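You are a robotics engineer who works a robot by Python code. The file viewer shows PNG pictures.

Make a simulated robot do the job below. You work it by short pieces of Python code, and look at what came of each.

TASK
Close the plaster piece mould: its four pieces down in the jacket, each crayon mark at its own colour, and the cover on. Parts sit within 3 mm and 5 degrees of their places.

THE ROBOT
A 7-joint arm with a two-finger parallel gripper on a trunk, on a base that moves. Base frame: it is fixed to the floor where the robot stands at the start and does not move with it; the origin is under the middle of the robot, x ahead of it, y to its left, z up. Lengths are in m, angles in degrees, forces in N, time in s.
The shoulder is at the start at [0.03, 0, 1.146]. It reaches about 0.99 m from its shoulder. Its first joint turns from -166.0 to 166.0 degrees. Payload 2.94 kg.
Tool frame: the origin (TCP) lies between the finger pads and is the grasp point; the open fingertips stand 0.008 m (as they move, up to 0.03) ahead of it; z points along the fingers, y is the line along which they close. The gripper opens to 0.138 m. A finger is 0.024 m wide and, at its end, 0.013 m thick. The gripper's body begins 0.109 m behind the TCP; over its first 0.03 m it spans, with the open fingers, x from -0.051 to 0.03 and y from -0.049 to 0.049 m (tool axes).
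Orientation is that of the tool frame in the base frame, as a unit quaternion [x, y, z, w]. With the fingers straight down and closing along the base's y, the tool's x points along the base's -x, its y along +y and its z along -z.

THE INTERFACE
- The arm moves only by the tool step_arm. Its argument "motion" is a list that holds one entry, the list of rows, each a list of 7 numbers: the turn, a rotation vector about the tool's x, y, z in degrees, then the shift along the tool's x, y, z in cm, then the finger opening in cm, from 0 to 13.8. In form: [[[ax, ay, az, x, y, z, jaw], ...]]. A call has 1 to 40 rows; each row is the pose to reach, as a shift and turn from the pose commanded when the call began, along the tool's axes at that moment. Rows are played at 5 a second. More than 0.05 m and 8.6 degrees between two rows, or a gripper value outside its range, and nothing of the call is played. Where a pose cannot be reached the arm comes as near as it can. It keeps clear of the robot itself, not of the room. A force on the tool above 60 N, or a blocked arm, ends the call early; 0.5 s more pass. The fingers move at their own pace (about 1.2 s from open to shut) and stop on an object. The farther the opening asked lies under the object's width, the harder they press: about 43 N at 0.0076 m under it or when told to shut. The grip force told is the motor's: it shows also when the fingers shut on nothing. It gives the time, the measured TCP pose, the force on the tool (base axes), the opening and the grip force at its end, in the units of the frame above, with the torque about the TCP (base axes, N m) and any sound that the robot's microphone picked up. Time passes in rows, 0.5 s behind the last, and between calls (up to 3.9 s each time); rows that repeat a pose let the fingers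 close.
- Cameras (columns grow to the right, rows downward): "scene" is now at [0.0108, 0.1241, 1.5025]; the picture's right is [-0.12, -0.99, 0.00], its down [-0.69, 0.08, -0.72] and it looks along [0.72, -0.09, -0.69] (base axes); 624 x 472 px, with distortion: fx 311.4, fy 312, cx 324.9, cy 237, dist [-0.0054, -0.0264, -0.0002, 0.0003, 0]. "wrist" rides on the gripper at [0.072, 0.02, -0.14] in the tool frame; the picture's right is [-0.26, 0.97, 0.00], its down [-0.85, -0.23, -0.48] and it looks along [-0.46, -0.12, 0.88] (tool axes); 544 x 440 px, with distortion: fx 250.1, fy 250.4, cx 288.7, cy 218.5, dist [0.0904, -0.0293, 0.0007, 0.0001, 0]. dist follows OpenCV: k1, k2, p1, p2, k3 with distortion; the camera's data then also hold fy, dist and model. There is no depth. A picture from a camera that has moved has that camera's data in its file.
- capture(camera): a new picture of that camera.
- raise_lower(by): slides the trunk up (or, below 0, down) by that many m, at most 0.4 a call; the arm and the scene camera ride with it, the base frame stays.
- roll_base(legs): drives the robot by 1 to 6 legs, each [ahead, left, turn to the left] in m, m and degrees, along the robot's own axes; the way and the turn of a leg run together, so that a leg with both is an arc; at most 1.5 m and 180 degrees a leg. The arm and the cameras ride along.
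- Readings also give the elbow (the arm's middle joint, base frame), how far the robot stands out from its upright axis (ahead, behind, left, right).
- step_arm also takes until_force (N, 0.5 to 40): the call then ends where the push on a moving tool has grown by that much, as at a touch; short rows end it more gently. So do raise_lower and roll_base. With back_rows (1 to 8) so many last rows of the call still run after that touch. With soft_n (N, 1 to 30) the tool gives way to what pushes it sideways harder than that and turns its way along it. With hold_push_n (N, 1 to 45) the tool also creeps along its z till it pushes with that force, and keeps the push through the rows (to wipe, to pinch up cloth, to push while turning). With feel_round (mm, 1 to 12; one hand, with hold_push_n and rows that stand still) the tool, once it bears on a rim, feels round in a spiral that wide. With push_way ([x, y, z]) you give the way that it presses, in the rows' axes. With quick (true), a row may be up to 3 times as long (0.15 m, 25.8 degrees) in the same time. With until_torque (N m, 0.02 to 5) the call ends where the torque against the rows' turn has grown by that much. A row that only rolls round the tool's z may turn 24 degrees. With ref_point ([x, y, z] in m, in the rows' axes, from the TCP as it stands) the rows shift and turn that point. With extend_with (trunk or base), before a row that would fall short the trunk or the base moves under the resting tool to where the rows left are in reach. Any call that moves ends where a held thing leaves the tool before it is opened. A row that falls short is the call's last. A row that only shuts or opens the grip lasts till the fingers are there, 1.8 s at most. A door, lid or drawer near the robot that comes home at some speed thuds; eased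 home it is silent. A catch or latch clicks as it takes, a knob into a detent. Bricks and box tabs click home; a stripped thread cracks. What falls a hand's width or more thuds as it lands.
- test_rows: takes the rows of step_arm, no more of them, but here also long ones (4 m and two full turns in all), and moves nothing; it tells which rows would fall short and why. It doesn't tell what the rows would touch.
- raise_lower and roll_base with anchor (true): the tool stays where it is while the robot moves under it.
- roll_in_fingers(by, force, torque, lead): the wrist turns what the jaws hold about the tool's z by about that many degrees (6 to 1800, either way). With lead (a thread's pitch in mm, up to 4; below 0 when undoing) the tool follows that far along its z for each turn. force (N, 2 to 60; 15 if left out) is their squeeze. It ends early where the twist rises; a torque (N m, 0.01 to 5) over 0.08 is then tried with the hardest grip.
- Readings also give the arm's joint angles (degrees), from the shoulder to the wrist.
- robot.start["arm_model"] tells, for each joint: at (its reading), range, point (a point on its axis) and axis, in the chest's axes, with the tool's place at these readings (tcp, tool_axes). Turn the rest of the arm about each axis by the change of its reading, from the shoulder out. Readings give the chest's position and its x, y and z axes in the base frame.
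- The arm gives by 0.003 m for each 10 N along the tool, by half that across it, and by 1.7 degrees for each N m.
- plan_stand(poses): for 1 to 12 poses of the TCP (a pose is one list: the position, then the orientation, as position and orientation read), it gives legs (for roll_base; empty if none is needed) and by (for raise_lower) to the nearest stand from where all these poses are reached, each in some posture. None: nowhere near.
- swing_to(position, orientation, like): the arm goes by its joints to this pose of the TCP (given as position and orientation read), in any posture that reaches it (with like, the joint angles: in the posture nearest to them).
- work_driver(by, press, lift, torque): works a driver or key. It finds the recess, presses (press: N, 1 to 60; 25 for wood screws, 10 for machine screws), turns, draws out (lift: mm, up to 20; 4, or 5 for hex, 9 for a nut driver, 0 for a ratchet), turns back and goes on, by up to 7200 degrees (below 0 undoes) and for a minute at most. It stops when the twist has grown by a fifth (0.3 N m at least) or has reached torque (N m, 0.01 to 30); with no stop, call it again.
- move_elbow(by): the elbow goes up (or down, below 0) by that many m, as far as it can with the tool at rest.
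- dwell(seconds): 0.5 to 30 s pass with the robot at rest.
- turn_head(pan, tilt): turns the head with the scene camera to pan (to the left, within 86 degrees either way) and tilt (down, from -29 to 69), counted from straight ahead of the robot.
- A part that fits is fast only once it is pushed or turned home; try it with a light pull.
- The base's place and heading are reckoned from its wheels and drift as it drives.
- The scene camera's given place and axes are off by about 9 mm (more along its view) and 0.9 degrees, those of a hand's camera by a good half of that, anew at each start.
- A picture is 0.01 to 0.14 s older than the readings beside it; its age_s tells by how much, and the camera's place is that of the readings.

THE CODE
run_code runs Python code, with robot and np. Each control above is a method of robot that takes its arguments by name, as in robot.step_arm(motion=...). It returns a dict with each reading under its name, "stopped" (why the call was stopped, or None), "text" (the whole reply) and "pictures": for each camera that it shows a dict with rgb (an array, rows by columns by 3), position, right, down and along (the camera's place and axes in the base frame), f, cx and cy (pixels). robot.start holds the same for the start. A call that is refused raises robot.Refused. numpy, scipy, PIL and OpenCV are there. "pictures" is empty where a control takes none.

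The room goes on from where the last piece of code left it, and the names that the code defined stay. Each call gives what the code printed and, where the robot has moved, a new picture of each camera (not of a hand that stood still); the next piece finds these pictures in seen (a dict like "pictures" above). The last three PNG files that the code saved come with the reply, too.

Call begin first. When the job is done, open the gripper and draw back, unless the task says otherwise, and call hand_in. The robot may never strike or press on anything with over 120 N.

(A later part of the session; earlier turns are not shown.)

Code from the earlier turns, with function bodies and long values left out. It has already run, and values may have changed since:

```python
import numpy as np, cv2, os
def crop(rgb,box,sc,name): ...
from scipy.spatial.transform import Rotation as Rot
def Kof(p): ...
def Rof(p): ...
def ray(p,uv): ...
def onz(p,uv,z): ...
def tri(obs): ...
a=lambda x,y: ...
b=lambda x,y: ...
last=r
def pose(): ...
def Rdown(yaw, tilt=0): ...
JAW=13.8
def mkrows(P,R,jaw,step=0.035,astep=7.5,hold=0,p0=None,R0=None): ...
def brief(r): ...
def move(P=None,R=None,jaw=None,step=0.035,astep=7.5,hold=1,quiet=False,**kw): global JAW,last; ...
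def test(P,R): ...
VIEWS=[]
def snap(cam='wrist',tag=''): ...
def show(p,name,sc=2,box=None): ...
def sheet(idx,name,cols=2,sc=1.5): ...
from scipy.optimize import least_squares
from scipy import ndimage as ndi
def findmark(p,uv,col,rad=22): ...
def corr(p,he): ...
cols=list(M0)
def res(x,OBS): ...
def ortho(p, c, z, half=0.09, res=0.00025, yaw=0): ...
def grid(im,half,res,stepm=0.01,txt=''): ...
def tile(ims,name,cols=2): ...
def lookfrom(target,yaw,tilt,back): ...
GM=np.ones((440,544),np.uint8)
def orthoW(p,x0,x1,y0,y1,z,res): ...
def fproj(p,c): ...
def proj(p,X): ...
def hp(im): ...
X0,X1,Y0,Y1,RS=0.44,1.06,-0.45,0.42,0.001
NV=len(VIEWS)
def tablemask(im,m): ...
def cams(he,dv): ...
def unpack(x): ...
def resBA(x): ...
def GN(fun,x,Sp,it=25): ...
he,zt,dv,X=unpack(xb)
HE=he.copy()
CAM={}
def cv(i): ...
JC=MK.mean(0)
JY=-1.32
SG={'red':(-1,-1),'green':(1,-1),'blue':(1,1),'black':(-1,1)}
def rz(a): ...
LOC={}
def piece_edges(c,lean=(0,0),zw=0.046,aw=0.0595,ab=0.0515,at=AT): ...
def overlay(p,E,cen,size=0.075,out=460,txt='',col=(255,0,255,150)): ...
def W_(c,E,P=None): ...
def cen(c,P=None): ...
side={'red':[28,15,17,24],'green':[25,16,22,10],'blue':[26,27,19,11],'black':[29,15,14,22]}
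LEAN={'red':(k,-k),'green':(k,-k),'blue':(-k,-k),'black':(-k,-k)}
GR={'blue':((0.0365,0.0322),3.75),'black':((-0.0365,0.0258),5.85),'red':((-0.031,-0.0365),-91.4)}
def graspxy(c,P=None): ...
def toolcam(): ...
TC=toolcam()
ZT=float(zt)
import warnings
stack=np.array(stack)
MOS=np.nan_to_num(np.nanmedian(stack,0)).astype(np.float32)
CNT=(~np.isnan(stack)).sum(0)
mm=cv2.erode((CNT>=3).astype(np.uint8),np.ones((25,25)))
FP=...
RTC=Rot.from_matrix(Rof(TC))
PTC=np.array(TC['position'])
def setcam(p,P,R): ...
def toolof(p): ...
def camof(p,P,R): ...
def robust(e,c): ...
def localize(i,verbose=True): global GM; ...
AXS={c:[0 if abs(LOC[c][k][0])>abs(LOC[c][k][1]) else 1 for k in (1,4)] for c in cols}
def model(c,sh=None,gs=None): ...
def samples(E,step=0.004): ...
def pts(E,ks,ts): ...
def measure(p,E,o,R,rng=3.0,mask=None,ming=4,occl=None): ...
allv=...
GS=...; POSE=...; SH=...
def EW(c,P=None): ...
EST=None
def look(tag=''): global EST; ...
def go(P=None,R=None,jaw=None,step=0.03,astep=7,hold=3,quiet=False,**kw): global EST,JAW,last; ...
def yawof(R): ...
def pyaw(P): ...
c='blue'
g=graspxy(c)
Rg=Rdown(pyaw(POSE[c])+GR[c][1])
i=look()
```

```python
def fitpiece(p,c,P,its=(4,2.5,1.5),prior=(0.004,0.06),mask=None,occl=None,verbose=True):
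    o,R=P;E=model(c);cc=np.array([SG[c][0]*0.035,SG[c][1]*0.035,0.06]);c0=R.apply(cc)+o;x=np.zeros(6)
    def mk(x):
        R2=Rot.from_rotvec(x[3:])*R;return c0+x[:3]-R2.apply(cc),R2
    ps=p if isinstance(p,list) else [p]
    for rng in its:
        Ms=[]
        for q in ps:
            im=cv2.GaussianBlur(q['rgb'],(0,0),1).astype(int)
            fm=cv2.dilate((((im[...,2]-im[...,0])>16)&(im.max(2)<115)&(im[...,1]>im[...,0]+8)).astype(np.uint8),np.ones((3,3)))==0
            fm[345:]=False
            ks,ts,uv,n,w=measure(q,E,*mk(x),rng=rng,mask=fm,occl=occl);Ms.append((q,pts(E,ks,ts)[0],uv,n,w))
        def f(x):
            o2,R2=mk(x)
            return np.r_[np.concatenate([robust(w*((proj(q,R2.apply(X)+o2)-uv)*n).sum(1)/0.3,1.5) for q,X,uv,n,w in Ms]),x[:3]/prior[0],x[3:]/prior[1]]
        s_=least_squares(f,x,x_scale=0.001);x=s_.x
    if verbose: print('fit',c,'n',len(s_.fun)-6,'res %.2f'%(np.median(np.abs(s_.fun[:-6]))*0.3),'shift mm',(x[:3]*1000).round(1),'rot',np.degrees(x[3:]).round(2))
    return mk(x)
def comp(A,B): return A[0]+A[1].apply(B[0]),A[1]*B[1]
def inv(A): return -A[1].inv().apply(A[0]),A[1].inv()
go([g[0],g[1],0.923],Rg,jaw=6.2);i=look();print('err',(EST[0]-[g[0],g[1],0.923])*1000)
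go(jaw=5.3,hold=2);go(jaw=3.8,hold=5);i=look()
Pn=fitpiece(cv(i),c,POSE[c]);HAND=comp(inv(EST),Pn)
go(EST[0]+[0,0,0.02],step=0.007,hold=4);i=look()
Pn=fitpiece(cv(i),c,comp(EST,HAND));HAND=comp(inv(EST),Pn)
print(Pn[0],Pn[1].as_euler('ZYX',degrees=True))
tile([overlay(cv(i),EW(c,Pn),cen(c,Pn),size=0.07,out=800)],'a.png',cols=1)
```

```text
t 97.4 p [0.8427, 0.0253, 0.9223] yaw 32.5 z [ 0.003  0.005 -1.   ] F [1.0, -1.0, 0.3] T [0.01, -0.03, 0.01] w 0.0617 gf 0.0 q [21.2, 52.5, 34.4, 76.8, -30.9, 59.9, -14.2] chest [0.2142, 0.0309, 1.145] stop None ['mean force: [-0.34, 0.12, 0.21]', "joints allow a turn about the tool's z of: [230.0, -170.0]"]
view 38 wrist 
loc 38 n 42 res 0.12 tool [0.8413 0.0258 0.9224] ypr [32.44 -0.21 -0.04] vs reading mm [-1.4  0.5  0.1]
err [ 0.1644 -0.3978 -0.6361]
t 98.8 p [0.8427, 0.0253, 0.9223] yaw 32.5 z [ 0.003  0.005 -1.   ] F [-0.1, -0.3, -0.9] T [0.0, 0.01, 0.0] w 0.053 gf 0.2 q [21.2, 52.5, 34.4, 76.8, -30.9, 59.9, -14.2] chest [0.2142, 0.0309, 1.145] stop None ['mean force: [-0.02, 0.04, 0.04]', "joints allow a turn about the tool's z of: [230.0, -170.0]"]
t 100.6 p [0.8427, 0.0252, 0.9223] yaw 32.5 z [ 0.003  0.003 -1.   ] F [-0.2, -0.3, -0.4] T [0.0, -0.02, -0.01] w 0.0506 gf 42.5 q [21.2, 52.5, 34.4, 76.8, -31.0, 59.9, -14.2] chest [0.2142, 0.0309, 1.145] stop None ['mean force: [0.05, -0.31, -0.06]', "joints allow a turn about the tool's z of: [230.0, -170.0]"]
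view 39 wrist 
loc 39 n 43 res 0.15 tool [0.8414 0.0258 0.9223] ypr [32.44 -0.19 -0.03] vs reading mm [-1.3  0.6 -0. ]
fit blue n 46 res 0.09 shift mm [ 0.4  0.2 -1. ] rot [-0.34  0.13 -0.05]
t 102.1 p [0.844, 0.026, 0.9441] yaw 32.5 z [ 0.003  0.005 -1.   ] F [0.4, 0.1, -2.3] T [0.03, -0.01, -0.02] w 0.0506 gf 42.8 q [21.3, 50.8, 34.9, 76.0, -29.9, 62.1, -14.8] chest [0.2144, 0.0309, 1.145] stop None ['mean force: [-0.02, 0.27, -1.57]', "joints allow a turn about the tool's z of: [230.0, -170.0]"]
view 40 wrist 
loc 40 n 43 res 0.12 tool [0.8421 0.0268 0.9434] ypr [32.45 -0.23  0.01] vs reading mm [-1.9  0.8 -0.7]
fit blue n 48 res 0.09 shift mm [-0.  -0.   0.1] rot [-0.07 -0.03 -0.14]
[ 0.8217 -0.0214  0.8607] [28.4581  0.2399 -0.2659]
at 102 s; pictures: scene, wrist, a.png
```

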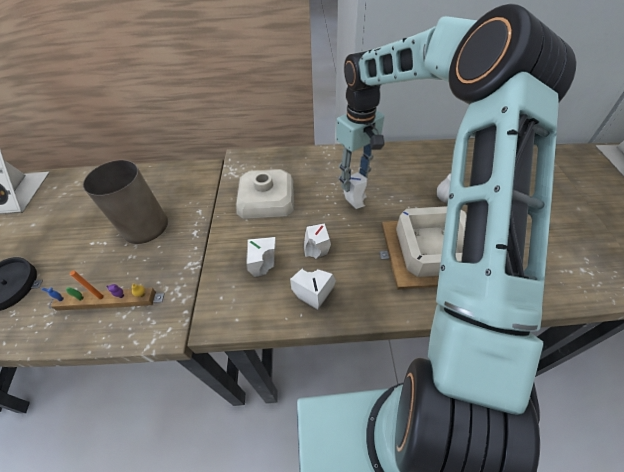

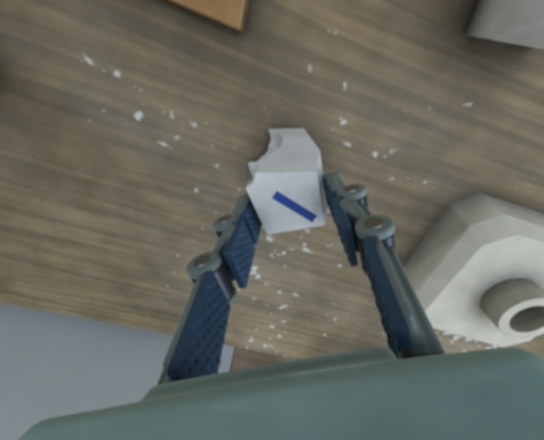

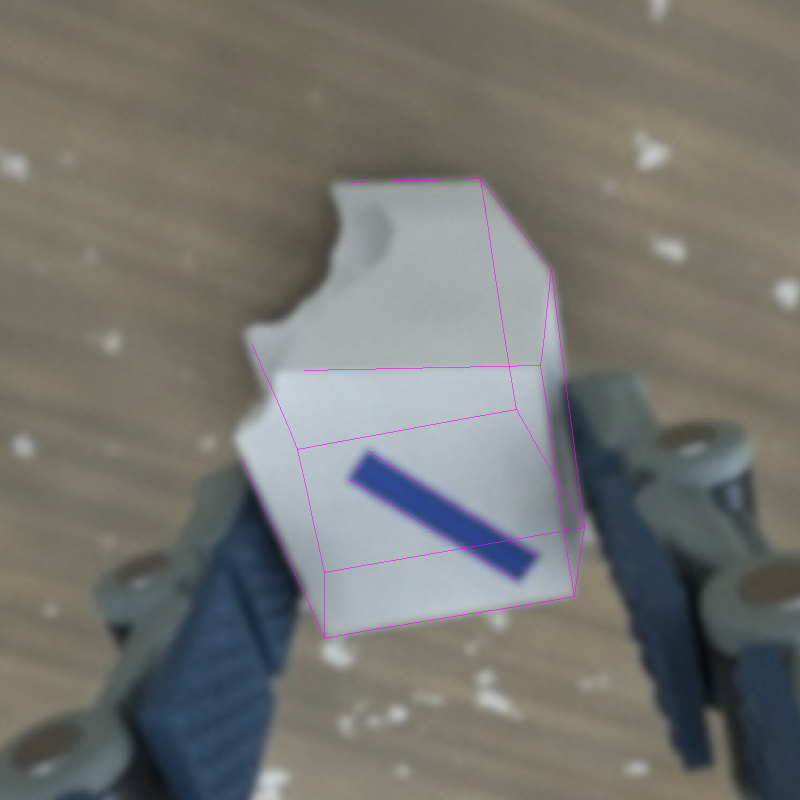

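```python
ZF=0.8757
def seat(c,dz=0,inw=0.0):
    R=rz(JY);return np.r_[JC[:2],ZF+dz]+R.apply([SG[c][0],SG[c][1],0])*(0.0003-inw),R
def toolfor(Pp): return comp(Pp,inv(HAND))
def jedges():
    E=[];z=JC[2]-ZF
    for a,zz in((0.0598,z),):
        q=[np.array([a*sx,a*sy,zz]) for sx,sy in((1,1),(1,-1),(-1,-1),(-1,1))];E+=[(q[k],q[(k+1)%4]) for k in range(4)]
    q=[np.array([x,y,z]) for x,y in((.082,.061),(.082,-.061),(.061,-.082),(-.061,-.082),(-.082,-.061),(-.082,.061),(-.061,.082),(.061,.082))];E+=[(q[k],q[(k+1)%8]) for k in range(8)]
    return [(rz(JY).apply(a)+np.r_[JC[:2],ZF],rz(JY).apply(b)+np.r_[JC[:2],ZF]) for a,b in E]
def report(c,P):
    S=seat(c);cc=np.array([SG[c][0]*0.035,SG[c][1]*0.035,0.0])
    d=lambda h:S[1].inv().apply(P[1].apply(cc+[0,0,h])+P[0]-S[1].apply(cc+[0,0,h])-S[0])*1000
    print(c,'vs seat: foot mm',d(0).round(1),'top mm',d(0.078).round(1),'ypr',(S[1].inv()*P[1]).as_euler('ZYX',degrees=True).round(2))
def inhand(c,**kw):
    global HAND
    i=look(c);Pn=fitpiece(cv(i),c,comp(EST,HAND),**kw);HAND=comp(inv(EST),Pn);report(c,Pn);return i,Pn
go(EST[0]+[0,0,0.09],step=0.02,hold=0)
go(*toolfor(seat(c,0.062,0.001)),step=0.025,hold=4)
i,Pn=inhand(c,its=(2,1.5),prior=(0.0005,0.005))
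tile([overlay(cv(i),EW(c,Pn)+jedges(),cen(c,Pn)+[-0.02,-0.02,0],size=0.11,out=900)],'a.png',cols=1)
```

```text
t 103.6 p [0.8449, 0.0262, 1.0337] yaw 32.5 z [ 0.003  0.005 -1.   ] F [0.4, -0.1, -1.7] T [-0.03, -0.04, -0.01] w 0.0506 gf 42.7 q [22.0, 45.4, 37.9, 70.2, -27.0, 72.9, -17.1] chest [0.2135, 0.0307, 1.1447] stop None ["joints allow a turn about the tool's z of: [210.0, -170.0]"]
t 106.2 p [0.6917, -0.1182, 1.0186] yaw 3.0 z [ 0.006  0.002 -1.   ] F [-0.9, -0.5, -1.9] T [0.0, 0.01, 0.0] w 0.0506 gf 42.9 q [45.9, 25.5, 34.2, 103.5, -16.7, 55.9, -7.8] chest [0.2138, 0.0316, 1.1458] stop None ['mean force: [-0.34, -0.18, -1.97]', "joints allow a turn about the tool's z of: [200.0, -200.0]"]
view 41 wrist blue
loc 41 n 42 res 0.08 tool [ 0.6922 -0.1174  1.0188] ypr [ 3.02 -0.28  0.13] vs reading mm [0.5 0.8 0.2]
fit blue n 50 res 0.09 shift mm [-0.   0.   0.2] rot [ 0.06 -0.06  0.09]
blue vs seat: foot mm [-0.1 -1.7 60.2] top mm [ 0.1 -1.6 60.2] ypr [ 0.44  0.14 -0.08]
at 106 s; pictures: scene, wrist, a.png
```

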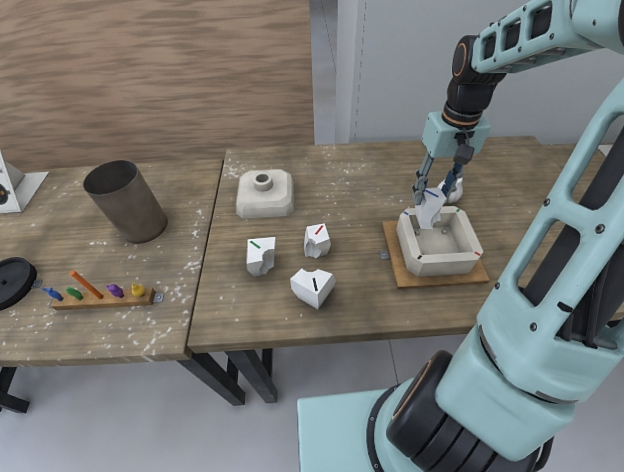

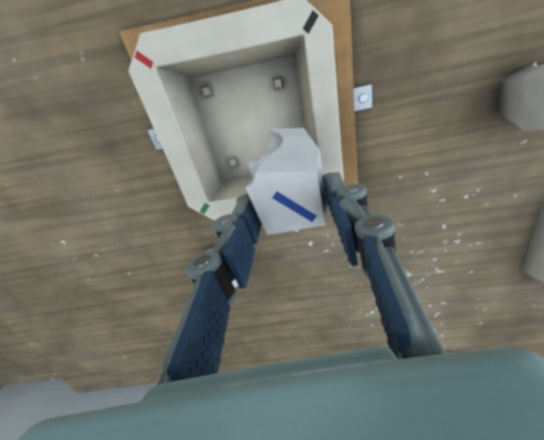

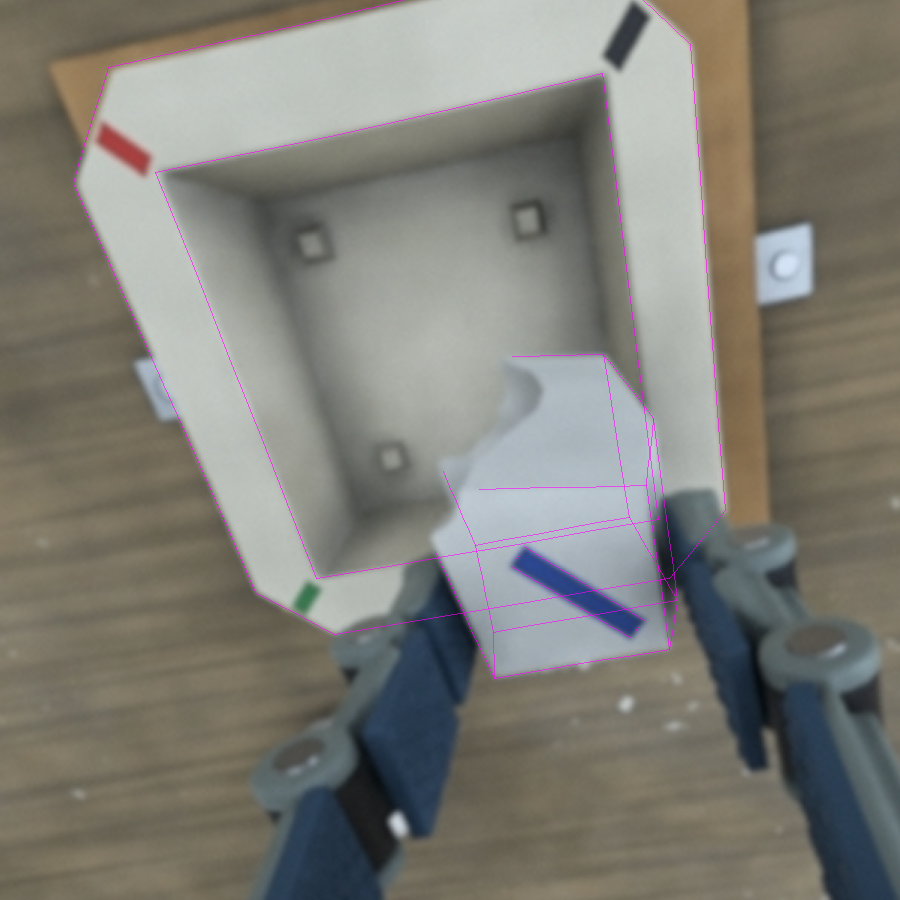

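```python
go(*toolfor(seat(c,0.011,0.0003)),step=0.008,hold=3,until_force=5)
i,Pn=inhand(c,its=(2,1.5),prior=(0.0003,0.003))
```

```text
t 108.9 p [0.6909, -0.1176, 0.9705] yaw 2.4 z [ 0.004  0.002 -1.   ] F [0.4, -0.2, -2.0] T [-0.03, -0.01, 0.03] w 0.0506 gf 43.1 q [43.7, 29.3, 31.6, 106.5, -19.5, 49.3, -4.9] chest [0.2138, 0.0315, 1.1458] stop None ['mean force: [-0.2, -0.14, -2.1]', "joints allow a turn about the tool's z of: [240.0, -200.0]"]
view 42 wrist blue
loc 42 n 25 res 0.07 tool [ 0.691  -0.1163  0.9708] ypr [ 2.49 -0.27  0.13] vs reading mm [0.1 1.3 0.3]
fit blue n 48 res 0.16 shift mm [0.3 0.2 0.5] rot [-0.22 -0.08  0.1 ]
blue vs seat: foot mm [-0.9 -0.6 12.7] top mm [-0.8 -0.2 12.7] ypr [ 0.02  0.07 -0.31]
at 109 s; pictures: scene, wrist
```

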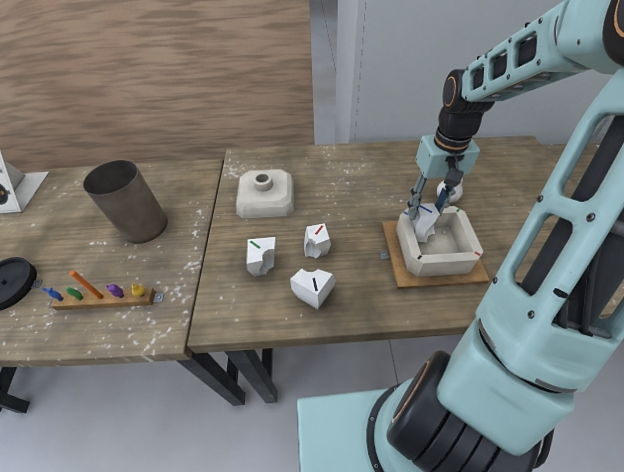

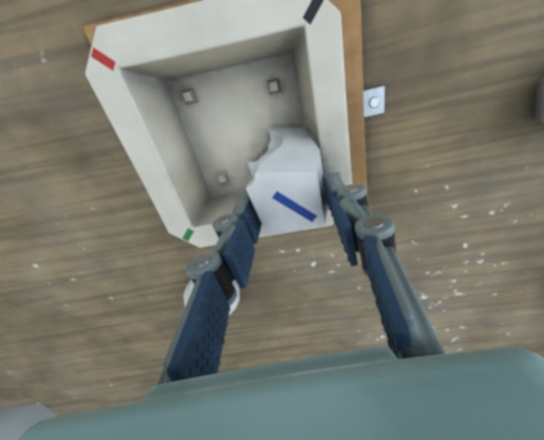

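```python
go(*toolfor(seat(c,-0.003,0.0)),step=0.0015,hold=2,until_force=6)
r=robot.dwell(seconds=0.6);last=r;brief(r)
i,Pn=inhand(c,its=(2,1.5),prior=(0.0005,0.005))
```

```text
t 112.0 p [0.6916, -0.1173, 0.9567] yaw 2.4 z [ 0.006  0.008 -1.   ] F [0.2, 0.4, 0.6] T [-0.08, 0.04, -0.01] w 0.0506 gf 42.7 q [44.2, 31.2, 32.1, 106.7, -20.9, 47.9, -3.9] chest [0.2136, 0.0316, 1.1461] stop stopped in row 13: the force on the tool changed by as much as was asked; the commanded pose now lies on the row's line, as far along as the tool got ['mean force: [0.14, 1.32, 3.99]', "joints allow a turn about the tool's z of: [240.0, -200.0]", "stopped in row 13: the force on the tool changed by as much as was asked; the commanded pose now lies on the row's line, as far along as the tool got"]
t 112.6 p [0.6916, -0.1173, 0.9567] yaw 2.4 z [ 0.006  0.008 -1.   ] F [-0.7, -0.5, 1.1] T [-0.09, 0.02, -0.03] w 0.0506 gf 43.1 q [44.1, 31.2, 32.1, 106.7, -21.0, 47.9, -3.9] chest [0.2136, 0.0316, 1.1461] stop None ['mean force: [-0.42, -0.06, 0.33]']
view 43 wrist blue
loc 43 n 21 res 0.05 tool [ 0.6919 -0.116   0.9574] ypr [ 2.52 -0.33  0.48] vs reading mm [0.3 1.3 0.7]
fit blue n 32 res 0.15 shift mm [-0.3 -0.3 -0.4] rot [-0.04 -0.06 -0.09]
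blue vs seat: foot mm [-0.2 -0.1 -1. ] top mm [-0.2 -0.1 -1. ] ypr [-0.04 -0.03  0.01]
at 113 s; pictures: scene, wrist
```

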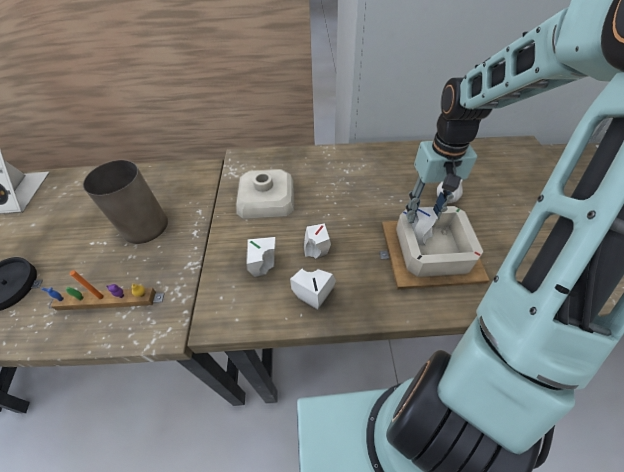

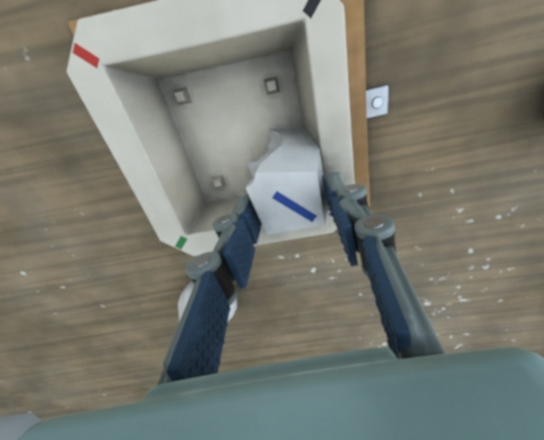

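```python
go(jaw=5.4,hold=3);go(jaw=7.0,hold=2)
go(EST[0]+[0,0,0.06],step=0.015,hold=3)
def jocc(cp,X):
    # hidden by the jacket's walls?
    R=rz(JY).inv();a=R.apply(cp-JC);b=R.apply(X-JC);t=(0.0-b[:,2])/(a[2]-b[:,2]);q=b+(a-b)*t[:,None]
    return (b[:,2]<0.003)&((np.abs(q[:,:2]).max(1)>0.057)|(np.abs(b[:,:2]).max(1)>0.049))
i=look();PL={};PL[c]=fitpiece(cv(i),c,Pn,occl=jocc,prior=(0.002,0.02));report(c,PL[c])
tile([overlay(cv(i),EW(c,PL[c])+jedges(),cen(c,Pn)+[-0.02,-0.02,0],size=0.11,out=900)],'a.png',cols=1)
```

```text
t 114.0 p [0.6916, -0.1173, 0.9567] yaw 2.4 z [ 0.006  0.008 -1.   ] F [-1.1, 0.0, -0.3] T [0.0, -0.02, -0.02] w 0.0535 gf 0.1 q [44.1, 31.2, 32.1, 106.7, -20.9, 47.9, -3.9] chest [0.2136, 0.0316, 1.1461] stop None ['mean force: [-0.04, -0.33, 0.17]', "joints allow a turn about the tool's z of: [240.0, -200.0]"]
t 115.0 p [0.6916, -0.1173, 0.9567] yaw 2.4 z [ 0.006  0.008 -1.   ] F [-0.3, -0.2, 0.0] T [0.02, 0.01, -0.01] w 0.07 gf 0.0 q [44.1, 31.1, 32.1, 106.7, -21.0, 47.9, -3.9] chest [0.2136, 0.0316, 1.1461] stop None ['mean force: [-0.03, 0.12, 0.1]', "joints allow a turn about the tool's z of: [240.0, -200.0]"]
t 116.5 p [0.6924, -0.1176, 1.0172] yaw 2.6 z [ 0.004  0.008 -1.   ] F [0.1, -0.8, 0.6] T [0.01, -0.01, -0.01] w 0.07 gf 0.1 q [46.2, 25.5, 34.3, 103.7, -16.4, 55.7, -7.5] chest [0.2136, 0.0316, 1.1461] stop None ['mean force: [-0.19, -0.07, 0.19]', "joints allow a turn about the tool's z of: [200.0, -200.0]"]
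view 44 wrist 
loc 44 n 45 res 0.09 tool [ 0.691  -0.1166  1.0178] ypr [ 2.55 -0.37  0.46] vs reading mm [-1.4  1.   0.6]
fit blue n 37 res 0.05 shift mm [ 0.   0.2 -1.4] rot [0.42 0.45 0.16]
blue vs seat: foot mm [-0.6  0.6 -2.4] top mm [-0.   0.  -2.4] ypr [0.13 0.43 0.41]
at 117 s; pictures: scene, wrist, a.png
```

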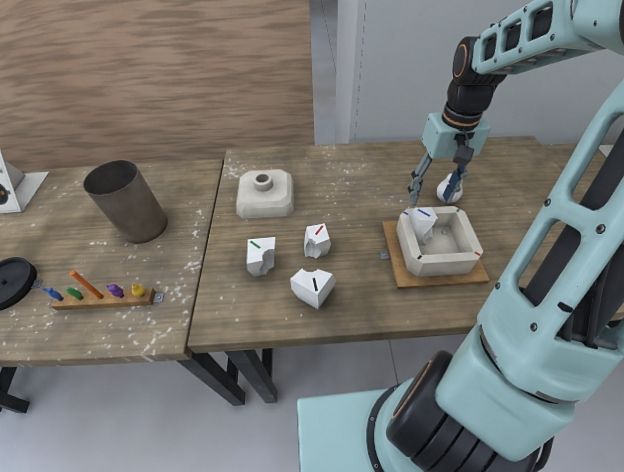

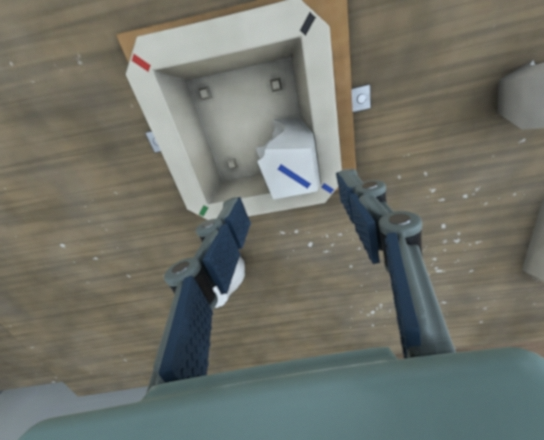

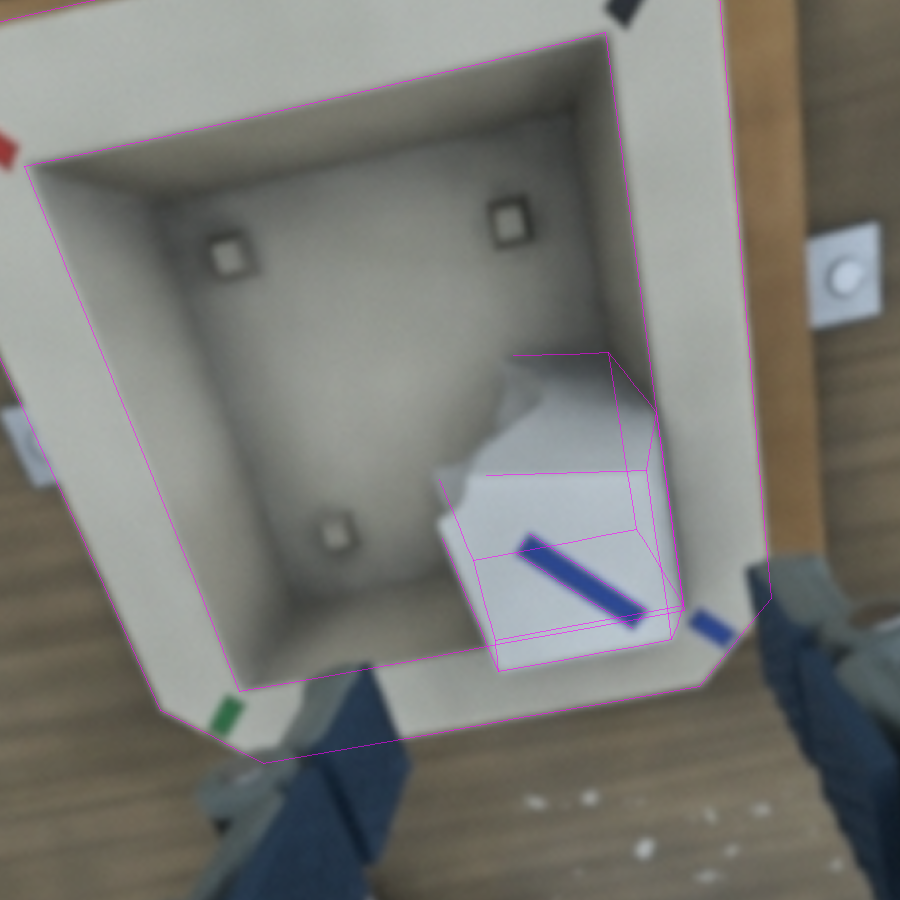

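```python
ZF=0.8752
GR['black']=((-0.025,0.0273),5.6)
c='black';g=graspxy(c);Rg=Rdown(pyaw(POSE[c])+GR[c][1])
go([g[0],g[1],1.02],Rg,jaw=9.2,hold=0,quiet=True)
go([g[0],g[1],0.965],Rg);i=look()
fitpiece(cv(i),c,POSE[c])
print('err',(EST[0]-[g[0],g[1],0.965])*1000)
go([g[0],g[1],0.9225],Rg,step=0.012,until_force=6);i=look()
print('err',(EST[0]-[g[0],g[1],0.9225])*1000)
tile([overlay(cv(i),EW(c),cen(c),size=0.085,out=800)],'a.png',cols=1)
```

```text
t 120.3 p [0.5576, 0.1591, 0.9647] yaw 57.4 z [-0.001  0.002 -1.   ] F [0.9, -0.2, -0.1] T [-0.01, -0.03, -0.03] w 0.0922 gf 0.2 q [26.0, 16.4, 52.7, 132.2, -20.6, 39.5, -15.5] chest [0.2137, 0.0316, 1.1458] stop None ['mean force: [0.54, -0.1, -0.98]', "joints allow a turn about the tool's z of: [200.0, -200.0]"]
view 45 wrist 
loc 45 n 15 res 0.20 tool [0.5571 0.16   0.9633] ypr [57.39  0.06  0.  ] vs reading mm [-0.5  0.9 -1.4]
fit black n 48 res 0.05 shift mm [-0.2  0.2 -0. ] rot [-0.35 -0.08  0.09]
err [ 0.6817  0.5805 -1.7061]
t 122.8 p [0.5572, 0.1589, 0.923] yaw 57.9 z [-0.003  0.001 -1.   ] F [0.3, 0.5, 0.4] T [0.0, -0.01, 0.01] w 0.0922 gf 0.0 q [20.4, 23.0, 47.1, 133.7, -30.5, 34.1, -7.4] chest [0.215, 0.0319, 1.147] stop None ['mean force: [0.27, -0.13, -0.05]', "joints allow a turn about the tool's z of: [270.0, -200.0]"]
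view 46 wrist 
loc 46 n 5 res 0.12 tool [0.558  0.1592 0.9229] ypr [57.89  0.03  0.02] vs reading mm [ 0.8  0.3 -0.1]
err [ 1.6084 -0.2442  0.4281]
at 123 s; pictures: scene, wrist, a.png
```

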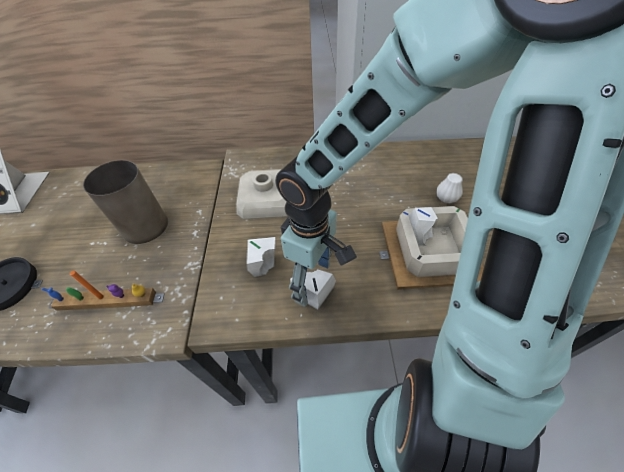

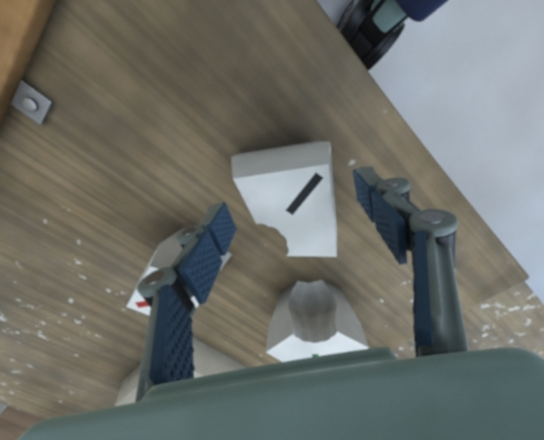

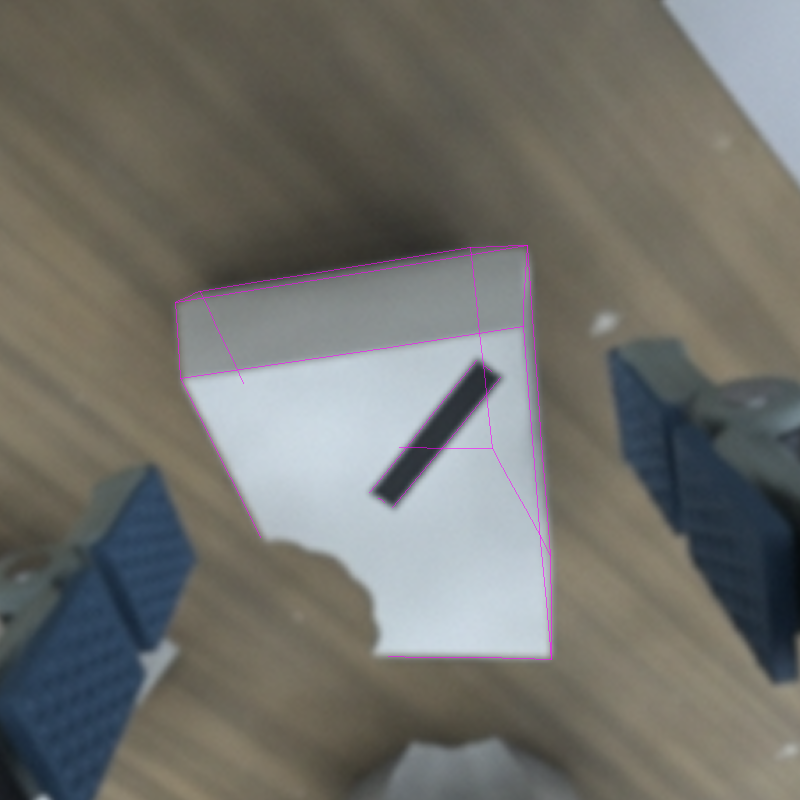

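```python
def grasp(c,w,z=0.9225):
    global HAND
    go([g[0],g[1],z],Rg,jaw=w+1.1);i=look();print('err',(EST[0]-[g[0],g[1],z])*1000)
    go(jaw=w+0.2,hold=2);go(jaw=w-1.3,hold=5);i=look()
    Pn=fitpiece(cv(i),c,POSE[c],prior=(0.002,0.04));HAND=comp(inv(EST),Pn)
    go(EST[0]+[0,0,0.02],step=0.007,hold=4);i=look()
    Pn=fitpiece(cv(i),c,comp(EST,HAND),prior=(0.002,0.04));HAND=comp(inv(EST),Pn)
    print(Pn[0],Pn[1].as_euler('ZYX',degrees=True))
    tile([overlay(cv(i),EW(c,Pn),cen(c,Pn),size=0.08,out=800)],'a.png',cols=1)
    return Pn
Pn=grasp(c,6.4)
```

```text
t 123.6 p [0.5576, 0.1601, 0.9228] yaw 57.4 z [ 0.  0. -1.] F [-0.2, -0.1, -1.0] T [-0.01, -0.03, -0.01] w 0.0744 gf 0.4 q [20.3, 22.8, 47.0, 133.8, -30.3, 34.0, -6.9] chest [0.215, 0.0319, 1.147] stop None ['mean force: [-0.28, -0.37, -0.24]', "joints allow a turn about the tool's z of: [270.0, -200.0]"]
view 47 wrist 
loc 47 n 4 res 0.11 tool [0.5573 0.159  0.923 ] ypr [57.39 -0.    0.07] vs reading mm [-0.3 -1.1  0.2]
err [ 0.9381 -0.4838  0.4894]
t 124.6 p [0.5576, 0.1602, 0.9228] yaw 57.4 z [ 0.  0. -1.] F [0.1, -0.1, 0.7] T [0.01, 0.01, 0.0] w 0.0661 gf 0.0 q [20.3, 22.8, 47.0, 133.8, -30.4, 34.0, -6.9] chest [0.215, 0.0319, 1.147] stop None ['mean force: [0.06, 0.19, -0.06]', "joints allow a turn about the tool's z of: [270.0, -200.0]"]
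t 126.4 p [0.5575, 0.1602, 0.9229] yaw 57.4 z [ 0.  0. -1.] F [-0.8, -0.1, 1.1] T [-0.01, -0.04, 0.02] w 0.062 gf 42.6 q [20.3, 22.8, 47.0, 133.9, -30.4, 34.0, -6.9] chest [0.215, 0.0319, 1.147] stop None ['mean force: [-0.63, 0.14, 0.27]', "joints allow a turn about the tool's z of: [270.0, -200.0]"]
view 48 wrist 
loc 48 n 6 res 0.11 tool [0.5568 0.159  0.9233] ypr [57.41  0.01  0.06] vs reading mm [-0.7 -1.2  0.4]
fit black n 44 res 0.06 shift mm [ 0.2 -0.1 -0.2] rot [-0.07  0.13  0.14]
t 127.9 p [0.5561, 0.1579, 0.9412] yaw 57.4 z [ 0.  0. -1.] F [-0.1, -0.4, -2.0] T [0.03, 0.02, 0.01] w 0.062 gf 43.2 q [23.6, 19.9, 50.4, 133.3, -25.9, 36.6, -10.8] chest [0.2152, 0.0319, 1.147] stop None ['mean force: [-0.12, -0.19, -2.39]', "joints allow a turn about the tool's z of: [210.0, -200.0]"]
view 49 wrist 
loc 49 n 9 res 0.13 tool [0.5561 0.1595 0.943 ] ypr [57.4   0.05 -0.02] vs reading mm [0.  1.6 1.8]
fit black n 44 res 0.08 shift mm [ 0.   0.  -0.1] rot [ 0.04 -0.02  0.05]
[0.5927 0.1627 0.8595] [52.1736  0.1204 -0.0184]
at 128 s; pictures: scene, wrist, a.png
```

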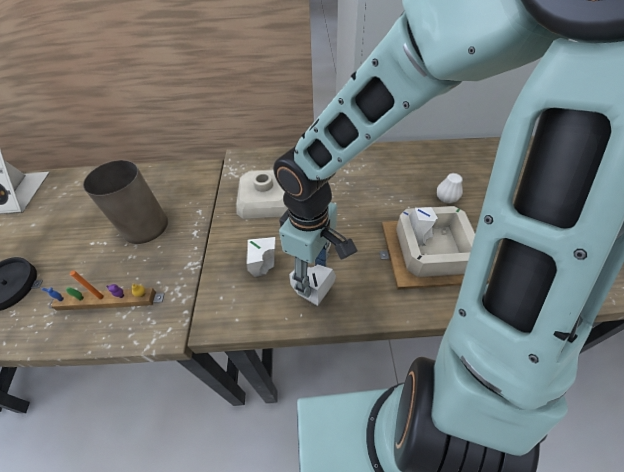

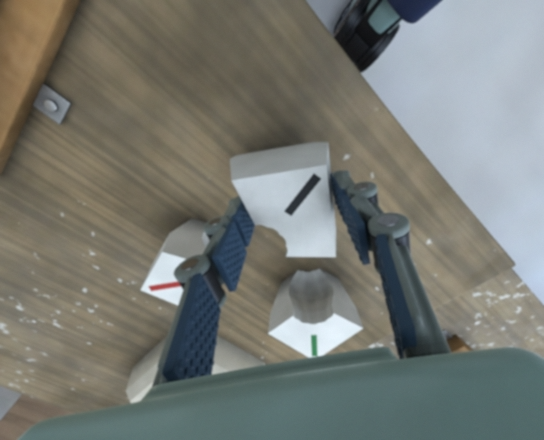

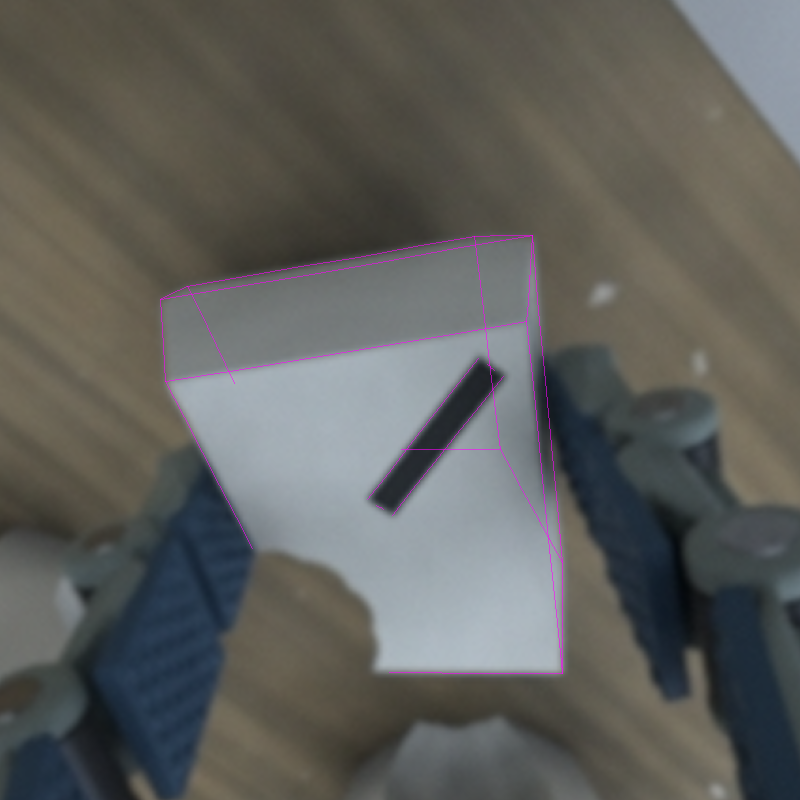

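```python
from scipy.spatial import ConvexHull
UP=np.array([0,0,1.])
def jmodel(v):
    ai,ao,ac,r0,r1,hw=v;E=[]
    q=[np.array([ai*sx,ai*sy,0]) for sx,sy in((1,1),(1,-1),(-1,-1),(-1,1))];E+=[(q[k],q[(k+1)%4],UP,UP) for k in range(4)]
    q=[np.array([x,y,0]) for x,y in((ao,ac),(ao,-ac),(ac,-ao),(-ac,-ao),(-ao,-ac),(-ao,ac),(-ac,ao),(ac,ao))];E+=[(q[k],q[(k+1)%8],UP,UP) for k in range(8)]
    for sg in SG.values():
        d=np.r_[sg,0]/2**.5;t=np.array([-d[1],d[0],0])
        for s_ in (-1,1):E.append((d*r0+t*hw*s_,d*r1+t*hw*s_,UP,UP))
    return E
JV=np.array([0.0598,0.082,0.061,0.0875,0.0995,0.003]);JP=(JC.copy(),rz(JY))
for it in range(2):
    MS=[(i,)+measure(cv(i),jmodel(JV),*JP,mask=GM,rng=2) for i in range(10)]
    def f(x):
        E=jmodel(np.r_[x[:3],JV[3:5],x[3]]);R=Rot.from_rotvec([0,0,x[7]])
        return robust(np.concatenate([w*((proj(cv(i),R.apply(pts(E,ks,ts)[0])+x[4:7])-uv)*n).sum(1) for i,ks,ts,uv,n,w in MS])/0.3,1.5)
    s_=least_squares(f,np.r_[JV[:3],JV[5],JP[0],JP[1].as_rotvec()[2]],x_scale='jac');x=s_.x
    JV=np.r_[x[:3],JV[3:5],x[3]];JP=(x[4:7],Rot.from_rotvec([0,0,x[7]]));print(JV,JP[0],np.degrees(x[7]),np.median(np.abs(s_.fun))*.3)
JC=JP[0].copy();JY=np.degrees(x[7])
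def hullocc(c,P,grow=0.002):
    V=np.array([e[k] for e in model(c) for k in(0,1)]);eq=ConvexHull(P[1].apply(V)+P[0]).equations
    def occ(cp,X):
        t=np.linspace(0.004,0.12,40);D=cp-X;D/=np.linalg.norm(D,axis=1,keepdims=True)
        Q=X[:,None]+D[:,None]*t[None,:,None]
        return ((Q@eq[:,:3].T+eq[:,3]).max(-1)<grow).any(1)
    return occ
def fmask(q):
    im=cv2.GaussianBlur(q['rgb'],(0,0),1).astype(int)
    fm=cv2.dilate((((im[...,2]-im[...,0])>10)&(im.max(2)<125)&(im[...,1]>im[...,0]+8)).astype(np.uint8),np.ones((7,7)))==0
    fm[345:]=False;return fm
def jloc(i,held=None,extra=None):
    global EST
    p=cv(i);P,R=toolof(p);E=jmodel(JV);x=np.zeros(6)
    def mk(x): return camof(p,P+x[:3],Rot.from_rotvec(x[3:])*R)
    oc=[hullocc(k,v) for k,v in PL.items()]+([hullocc(held,comp((P,R),HAND))] if held else [])
    occ=lambda cp,X:np.any([o(cp,X) for o in oc],0)
    for rng in(3,1.5):
        ks,ts,uv,n,w=measure(mk(x),E,*JP,rng=rng,mask=fmask(p),occl=occ);X=JP[1].apply(pts(E,ks,ts)[0])+JP[0]
        s_=least_squares(lambda x:np.r_[robust(w*((proj(mk(x),X)-uv)*n).sum(1)/0.5,1.5),x[:3]/0.0005,x[3:]/0.001],x,x_scale=0.001);x=s_.x
    CAM[i]=mk(x);EST=toolof(CAM[i]);print('jloc n',len(ks),'res %.2f'%(np.median(np.abs(s_.fun))*.5),(x[:3]*1000).round(1),np.degrees(x[3:]).round(2))
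def inhand(c,**kw):
    global HAND
    i=look(c);jloc(i,c);Pn=fitpiece(cv(i),c,comp(EST,HAND),occl=jocc,**kw);report(c,Pn);report(c+'',comp(EST,HAND));return i,Pn
go(EST[0]+[0,0,0.115],step=0.025,hold=0)
go(*toolfor(seat(c,0.098,0.0005)),step=0.025,hold=4)
i,Pn=inhand(c,its=(2,1.5),prior=(0.0005,0.01))
tile([overlay(cv(i),EW(c,Pn)+jedges(),cen(c,Pn)+[0.02,-0.02,0],size=0.11,out=900)],'a.png',cols=1)
```

```text
[0.0598 0.0819 0.0614 0.0875 0.0995 0.0026] [ 0.6504 -0.1474  0.9206] -1.337338813987188 0.13387979013652965
[0.0598 0.0819 0.0614 0.0875 0.0995 0.0026] [ 0.6504 -0.1474  0.9206] -1.3367260325694308 0.13274906628624997
t 130.7 p [0.5565, 0.1594, 1.0587] yaw 57.4 z [ 0.  0. -1.] F [0.6, -0.4, -1.4] T [0.01, 0.0, 0.0] w 0.062 gf 43.0 q [65.6, 12.4, 94.2, 125.5, -14.8, 56.4, -20.1] chest [0.2148, 0.0309, 1.1455] stop None ["joints allow a turn about the tool's z of: [40.0, -210.0]"]
t 134.0 p [0.6273, -0.1205, 1.0554] yaw 4.2 z [ 0.006  0.    -1.   ] F [0.3, -1.1, -1.9] T [-0.05, -0.03, -0.01] w 0.062 gf 42.6 q [76.9, 21.5, 65.5, 112.7, -22.6, 59.8, -5.0] chest [0.2148, 0.0309, 1.1455] stop None ['mean force: [0.23, -0.14, -2.44]', "joints allow a turn about the tool's z of: [190.0, -200.0]"]
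view 50 wrist black
loc 50 n 42 res 0.10 tool [ 0.6274 -0.1202  1.0554] ypr [ 4.09 -0.15  0.02] vs reading mm [ 0.1  0.3 -0. ]
jloc n 153 res 0.12 [-0.1 -0.2 -0.3] [ 0.   -0.01  0.03]
fit black n 42 res 0.09 shift mm [-0.  0. -0.] rot [-0.17  0.08 -0.02]
black vs seat: foot mm [ 1.8 -0.9 96.4] top mm [ 1.8 -0.7 96.4] ypr [ 0.2   0.   -0.12]
black vs seat: foot mm [ 1.9 -0.7 96.4] top mm [ 1.8 -0.8 96.4] ypr [ 0.23 -0.08  0.04]
at 134 s; pictures: scene, wrist, a.png
```

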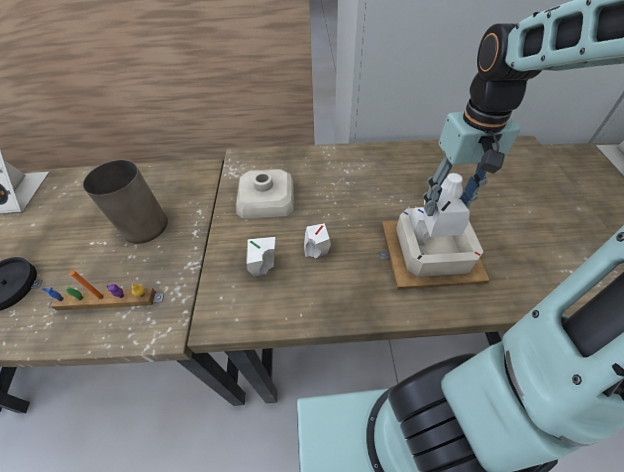

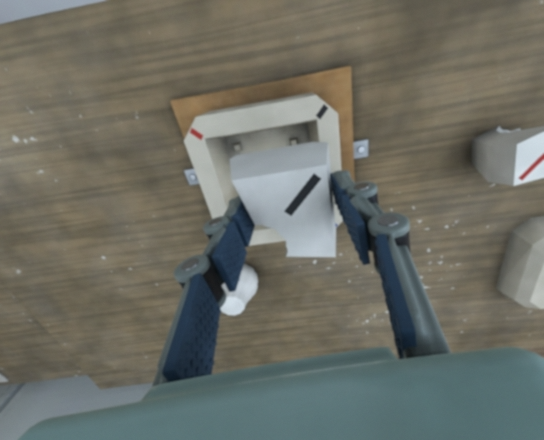

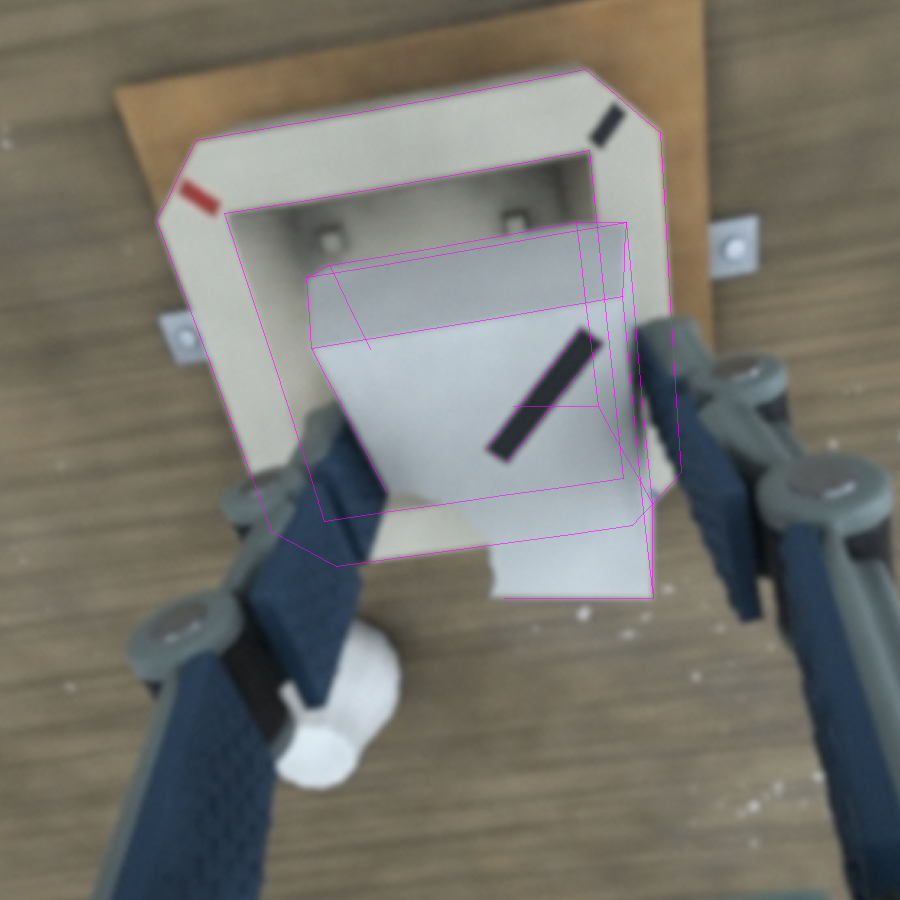

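```python
def lower(c,dz,off=(0,0),step=0.008,f=5):
    S=seat(c,dz);S=(S[0]+rz(JY).apply([off[0],off[1],0]),S[1])
    r=go(*toolfor(S),step=step,hold=3,until_force=f)
    if r['stopped']: brief(robot.dwell(seconds=0.6))
    i,Pn=inhand(c,its=(2,1.5),prior=(0.0004,0.005));return r,i,Pn
r,i,Pn=lower(c,0.032,(0,-0.0005))
if not r['stopped']: r,i,Pn=lower(c,0.011,(0,-0.0004),step=0.004)
```

```text
t 137.3 p [0.6262, -0.1208, 0.9918] yaw 3.8 z [-0.     0.002 -1.   ] F [0.0, -0.2, -1.8] T [-0.04, -0.02, 0.0] w 0.062 gf 42.9 q [70.9, 27.4, 59.1, 117.5, -30.2, 51.6, 1.4] chest [0.2148, 0.0308, 1.146] stop None ['mean force: [-0.02, -0.11, -2.57]', "joints allow a turn about the tool's z of: [190.0, -200.0]"]
view 51 wrist black
loc 51 n 25 res 0.08 tool [ 0.6258 -0.1196  0.9916] ypr [ 3.78 -0.06  0.08] vs reading mm [-0.4  1.2 -0.2]
jloc n 156 res 0.15 [-0.2 -0.2 -0.2] [ 0.02 -0.02  0.03]
fit black n 39 res 0.08 shift mm [-0.1  0.  -0. ] rot [-0.19  0.2  -0.  ]
black vs seat: foot mm [-0.2 -0.2 32.7] top mm [ 0.1 -0.1 32.7] ypr [-0.09  0.2  -0.09]
black vs seat: foot mm [ 0.1 -0.  32.7] top mm [ 0.1 -0.2 32.7] ypr [-0.08  0.    0.11]
t 139.3 p [0.6245, -0.1214, 0.9707] yaw 3.8 z [-0.     0.002 -1.   ] F [0.6, -0.2, -3.0] T [-0.04, -0.03, -0.01] w 0.062 gf 42.9 q [68.8, 29.3, 56.4, 118.7, -32.6, 48.9, 3.2] chest [0.2148, 0.0308, 1.146] stop None ['mean force: [0.37, -0.23, -2.51]', "joints allow a turn about the tool's z of: [250.0, -200.0]"]
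view 52 wrist black
loc 52 n 20 res 0.12 tool [ 0.6247 -0.1203  0.9707] ypr [ 3.78 -0.07  0.06] vs reading mm [0.2 1.1 0. ]
jloc n 144 res 0.12 [-0.2 -0.2 -0.2] [ 0.02 -0.02  0.02]
fit black n 41 res 0.10 shift mm [-0.1  0.   0. ] rot [-0.22  0.27  0.03]
black vs seat: foot mm [-1.5 -1.  11.9] top mm [-1.1 -0.8 11.9] ypr [-0.06  0.25 -0.12]
black vs seat: foot mm [-1.1 -0.8 11.9] top mm [-1.1 -0.9 11.9] ypr [-0.09 -0.01  0.1 ]
at 139 s; pictures: scene, wrist
```

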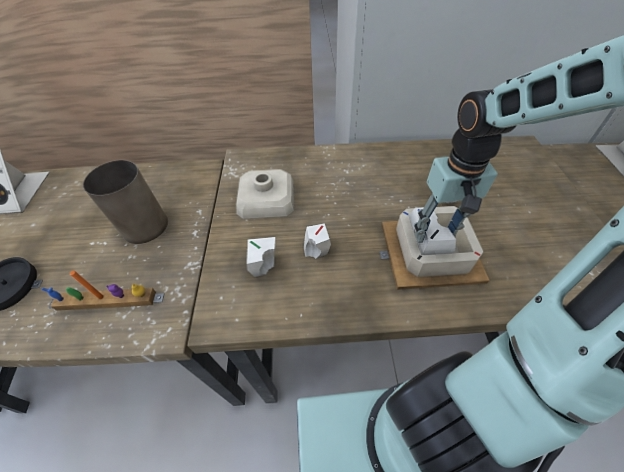

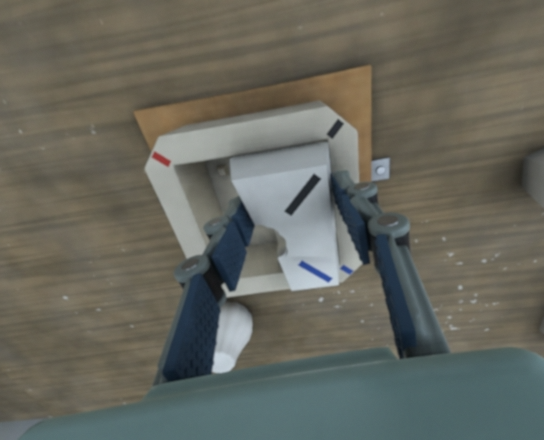

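```python
r,i,Pn=lower(c,0.007,(0.0001,-0.0001),step=0.002)
if not r['stopped']: r,i,Pn=lower(c,-0.003,(0,0),step=0.0015,f=7)
```

```text
t 140.7 p [0.6259, -0.119, 0.965] yaw 3.8 z [-0.     0.002 -1.   ] F [-0.3, -0.5, -2.3] T [-0.01, -0.03, 0.02] w 0.062 gf 42.5 q [67.9, 29.9, 55.6, 118.9, -33.3, 48.2, 3.9] chest [0.2148, 0.0308, 1.146] stop None ['mean force: [-0.21, 0.09, -2.63]', "joints allow a turn about the tool's z of: [250.0, -200.0]"]
view 53 wrist black
loc 53 n 19 res 0.09 tool [ 0.6253 -0.1193  0.965 ] ypr [ 3.78 -0.09  0.09] vs reading mm [-0.6 -0.3 -0. ]
jloc n 140 res 0.16 [-0.2 -0.1 -0.1] [ 0.03 -0.02  0.03]
fit black n 40 res 0.08 shift mm [-0.1  0.  -0. ] rot [-0.18  0.27  0.02]
black vs seat: foot mm [-0.7  0.2  6.2] top mm [-0.4  0.3  6.1] ypr [-0.06  0.24 -0.06]
black vs seat: foot mm [-0.3  0.4  6.2] top mm [-0.4  0.2  6.2] ypr [-0.08 -0.03  0.13]
t 142.9 p [0.6261, -0.1191, 0.9577] yaw 3.8 z [-0.004 -0.002 -1.   ] F [-1.0, 0.2, 4.2] T [0.17, -0.02, -0.03] w 0.062 gf 42.9 q [67.1, 31.1, 55.2, 118.8, -35.0, 48.1, 5.3] chest [0.2134, 0.0317, 1.1464] stop None ['mean force: [-0.6, 0.29, 3.01]', "joints allow a turn about the tool's z of: [250.0, -200.0]"]
view 54 wrist black
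loc 54 n 18 res 0.12 tool [ 0.6257 -0.1194  0.9584] ypr [ 3.83  0.29 -0.05] vs reading mm [-0.4 -0.3  0.7]
jloc n 140 res 0.15 [-0.1 -0.1 -0.1] [ 0.03 -0.03  0.03]
fit black n 39 res 0.07 shift mm [-0.2  0.  -0. ] rot [-0.08  0.01 -0.01]
black vs seat: foot mm [-0.7 -0.  -0.4] top mm [-0.2  0.1 -0.4] ypr [-0.04  0.34 -0.12]
black vs seat: foot mm [-0.5  0.  -0.4] top mm [-0.   0.1 -0.4] ypr [-0.03  0.33 -0.04]
at 143 s; pictures: scene, wrist
```

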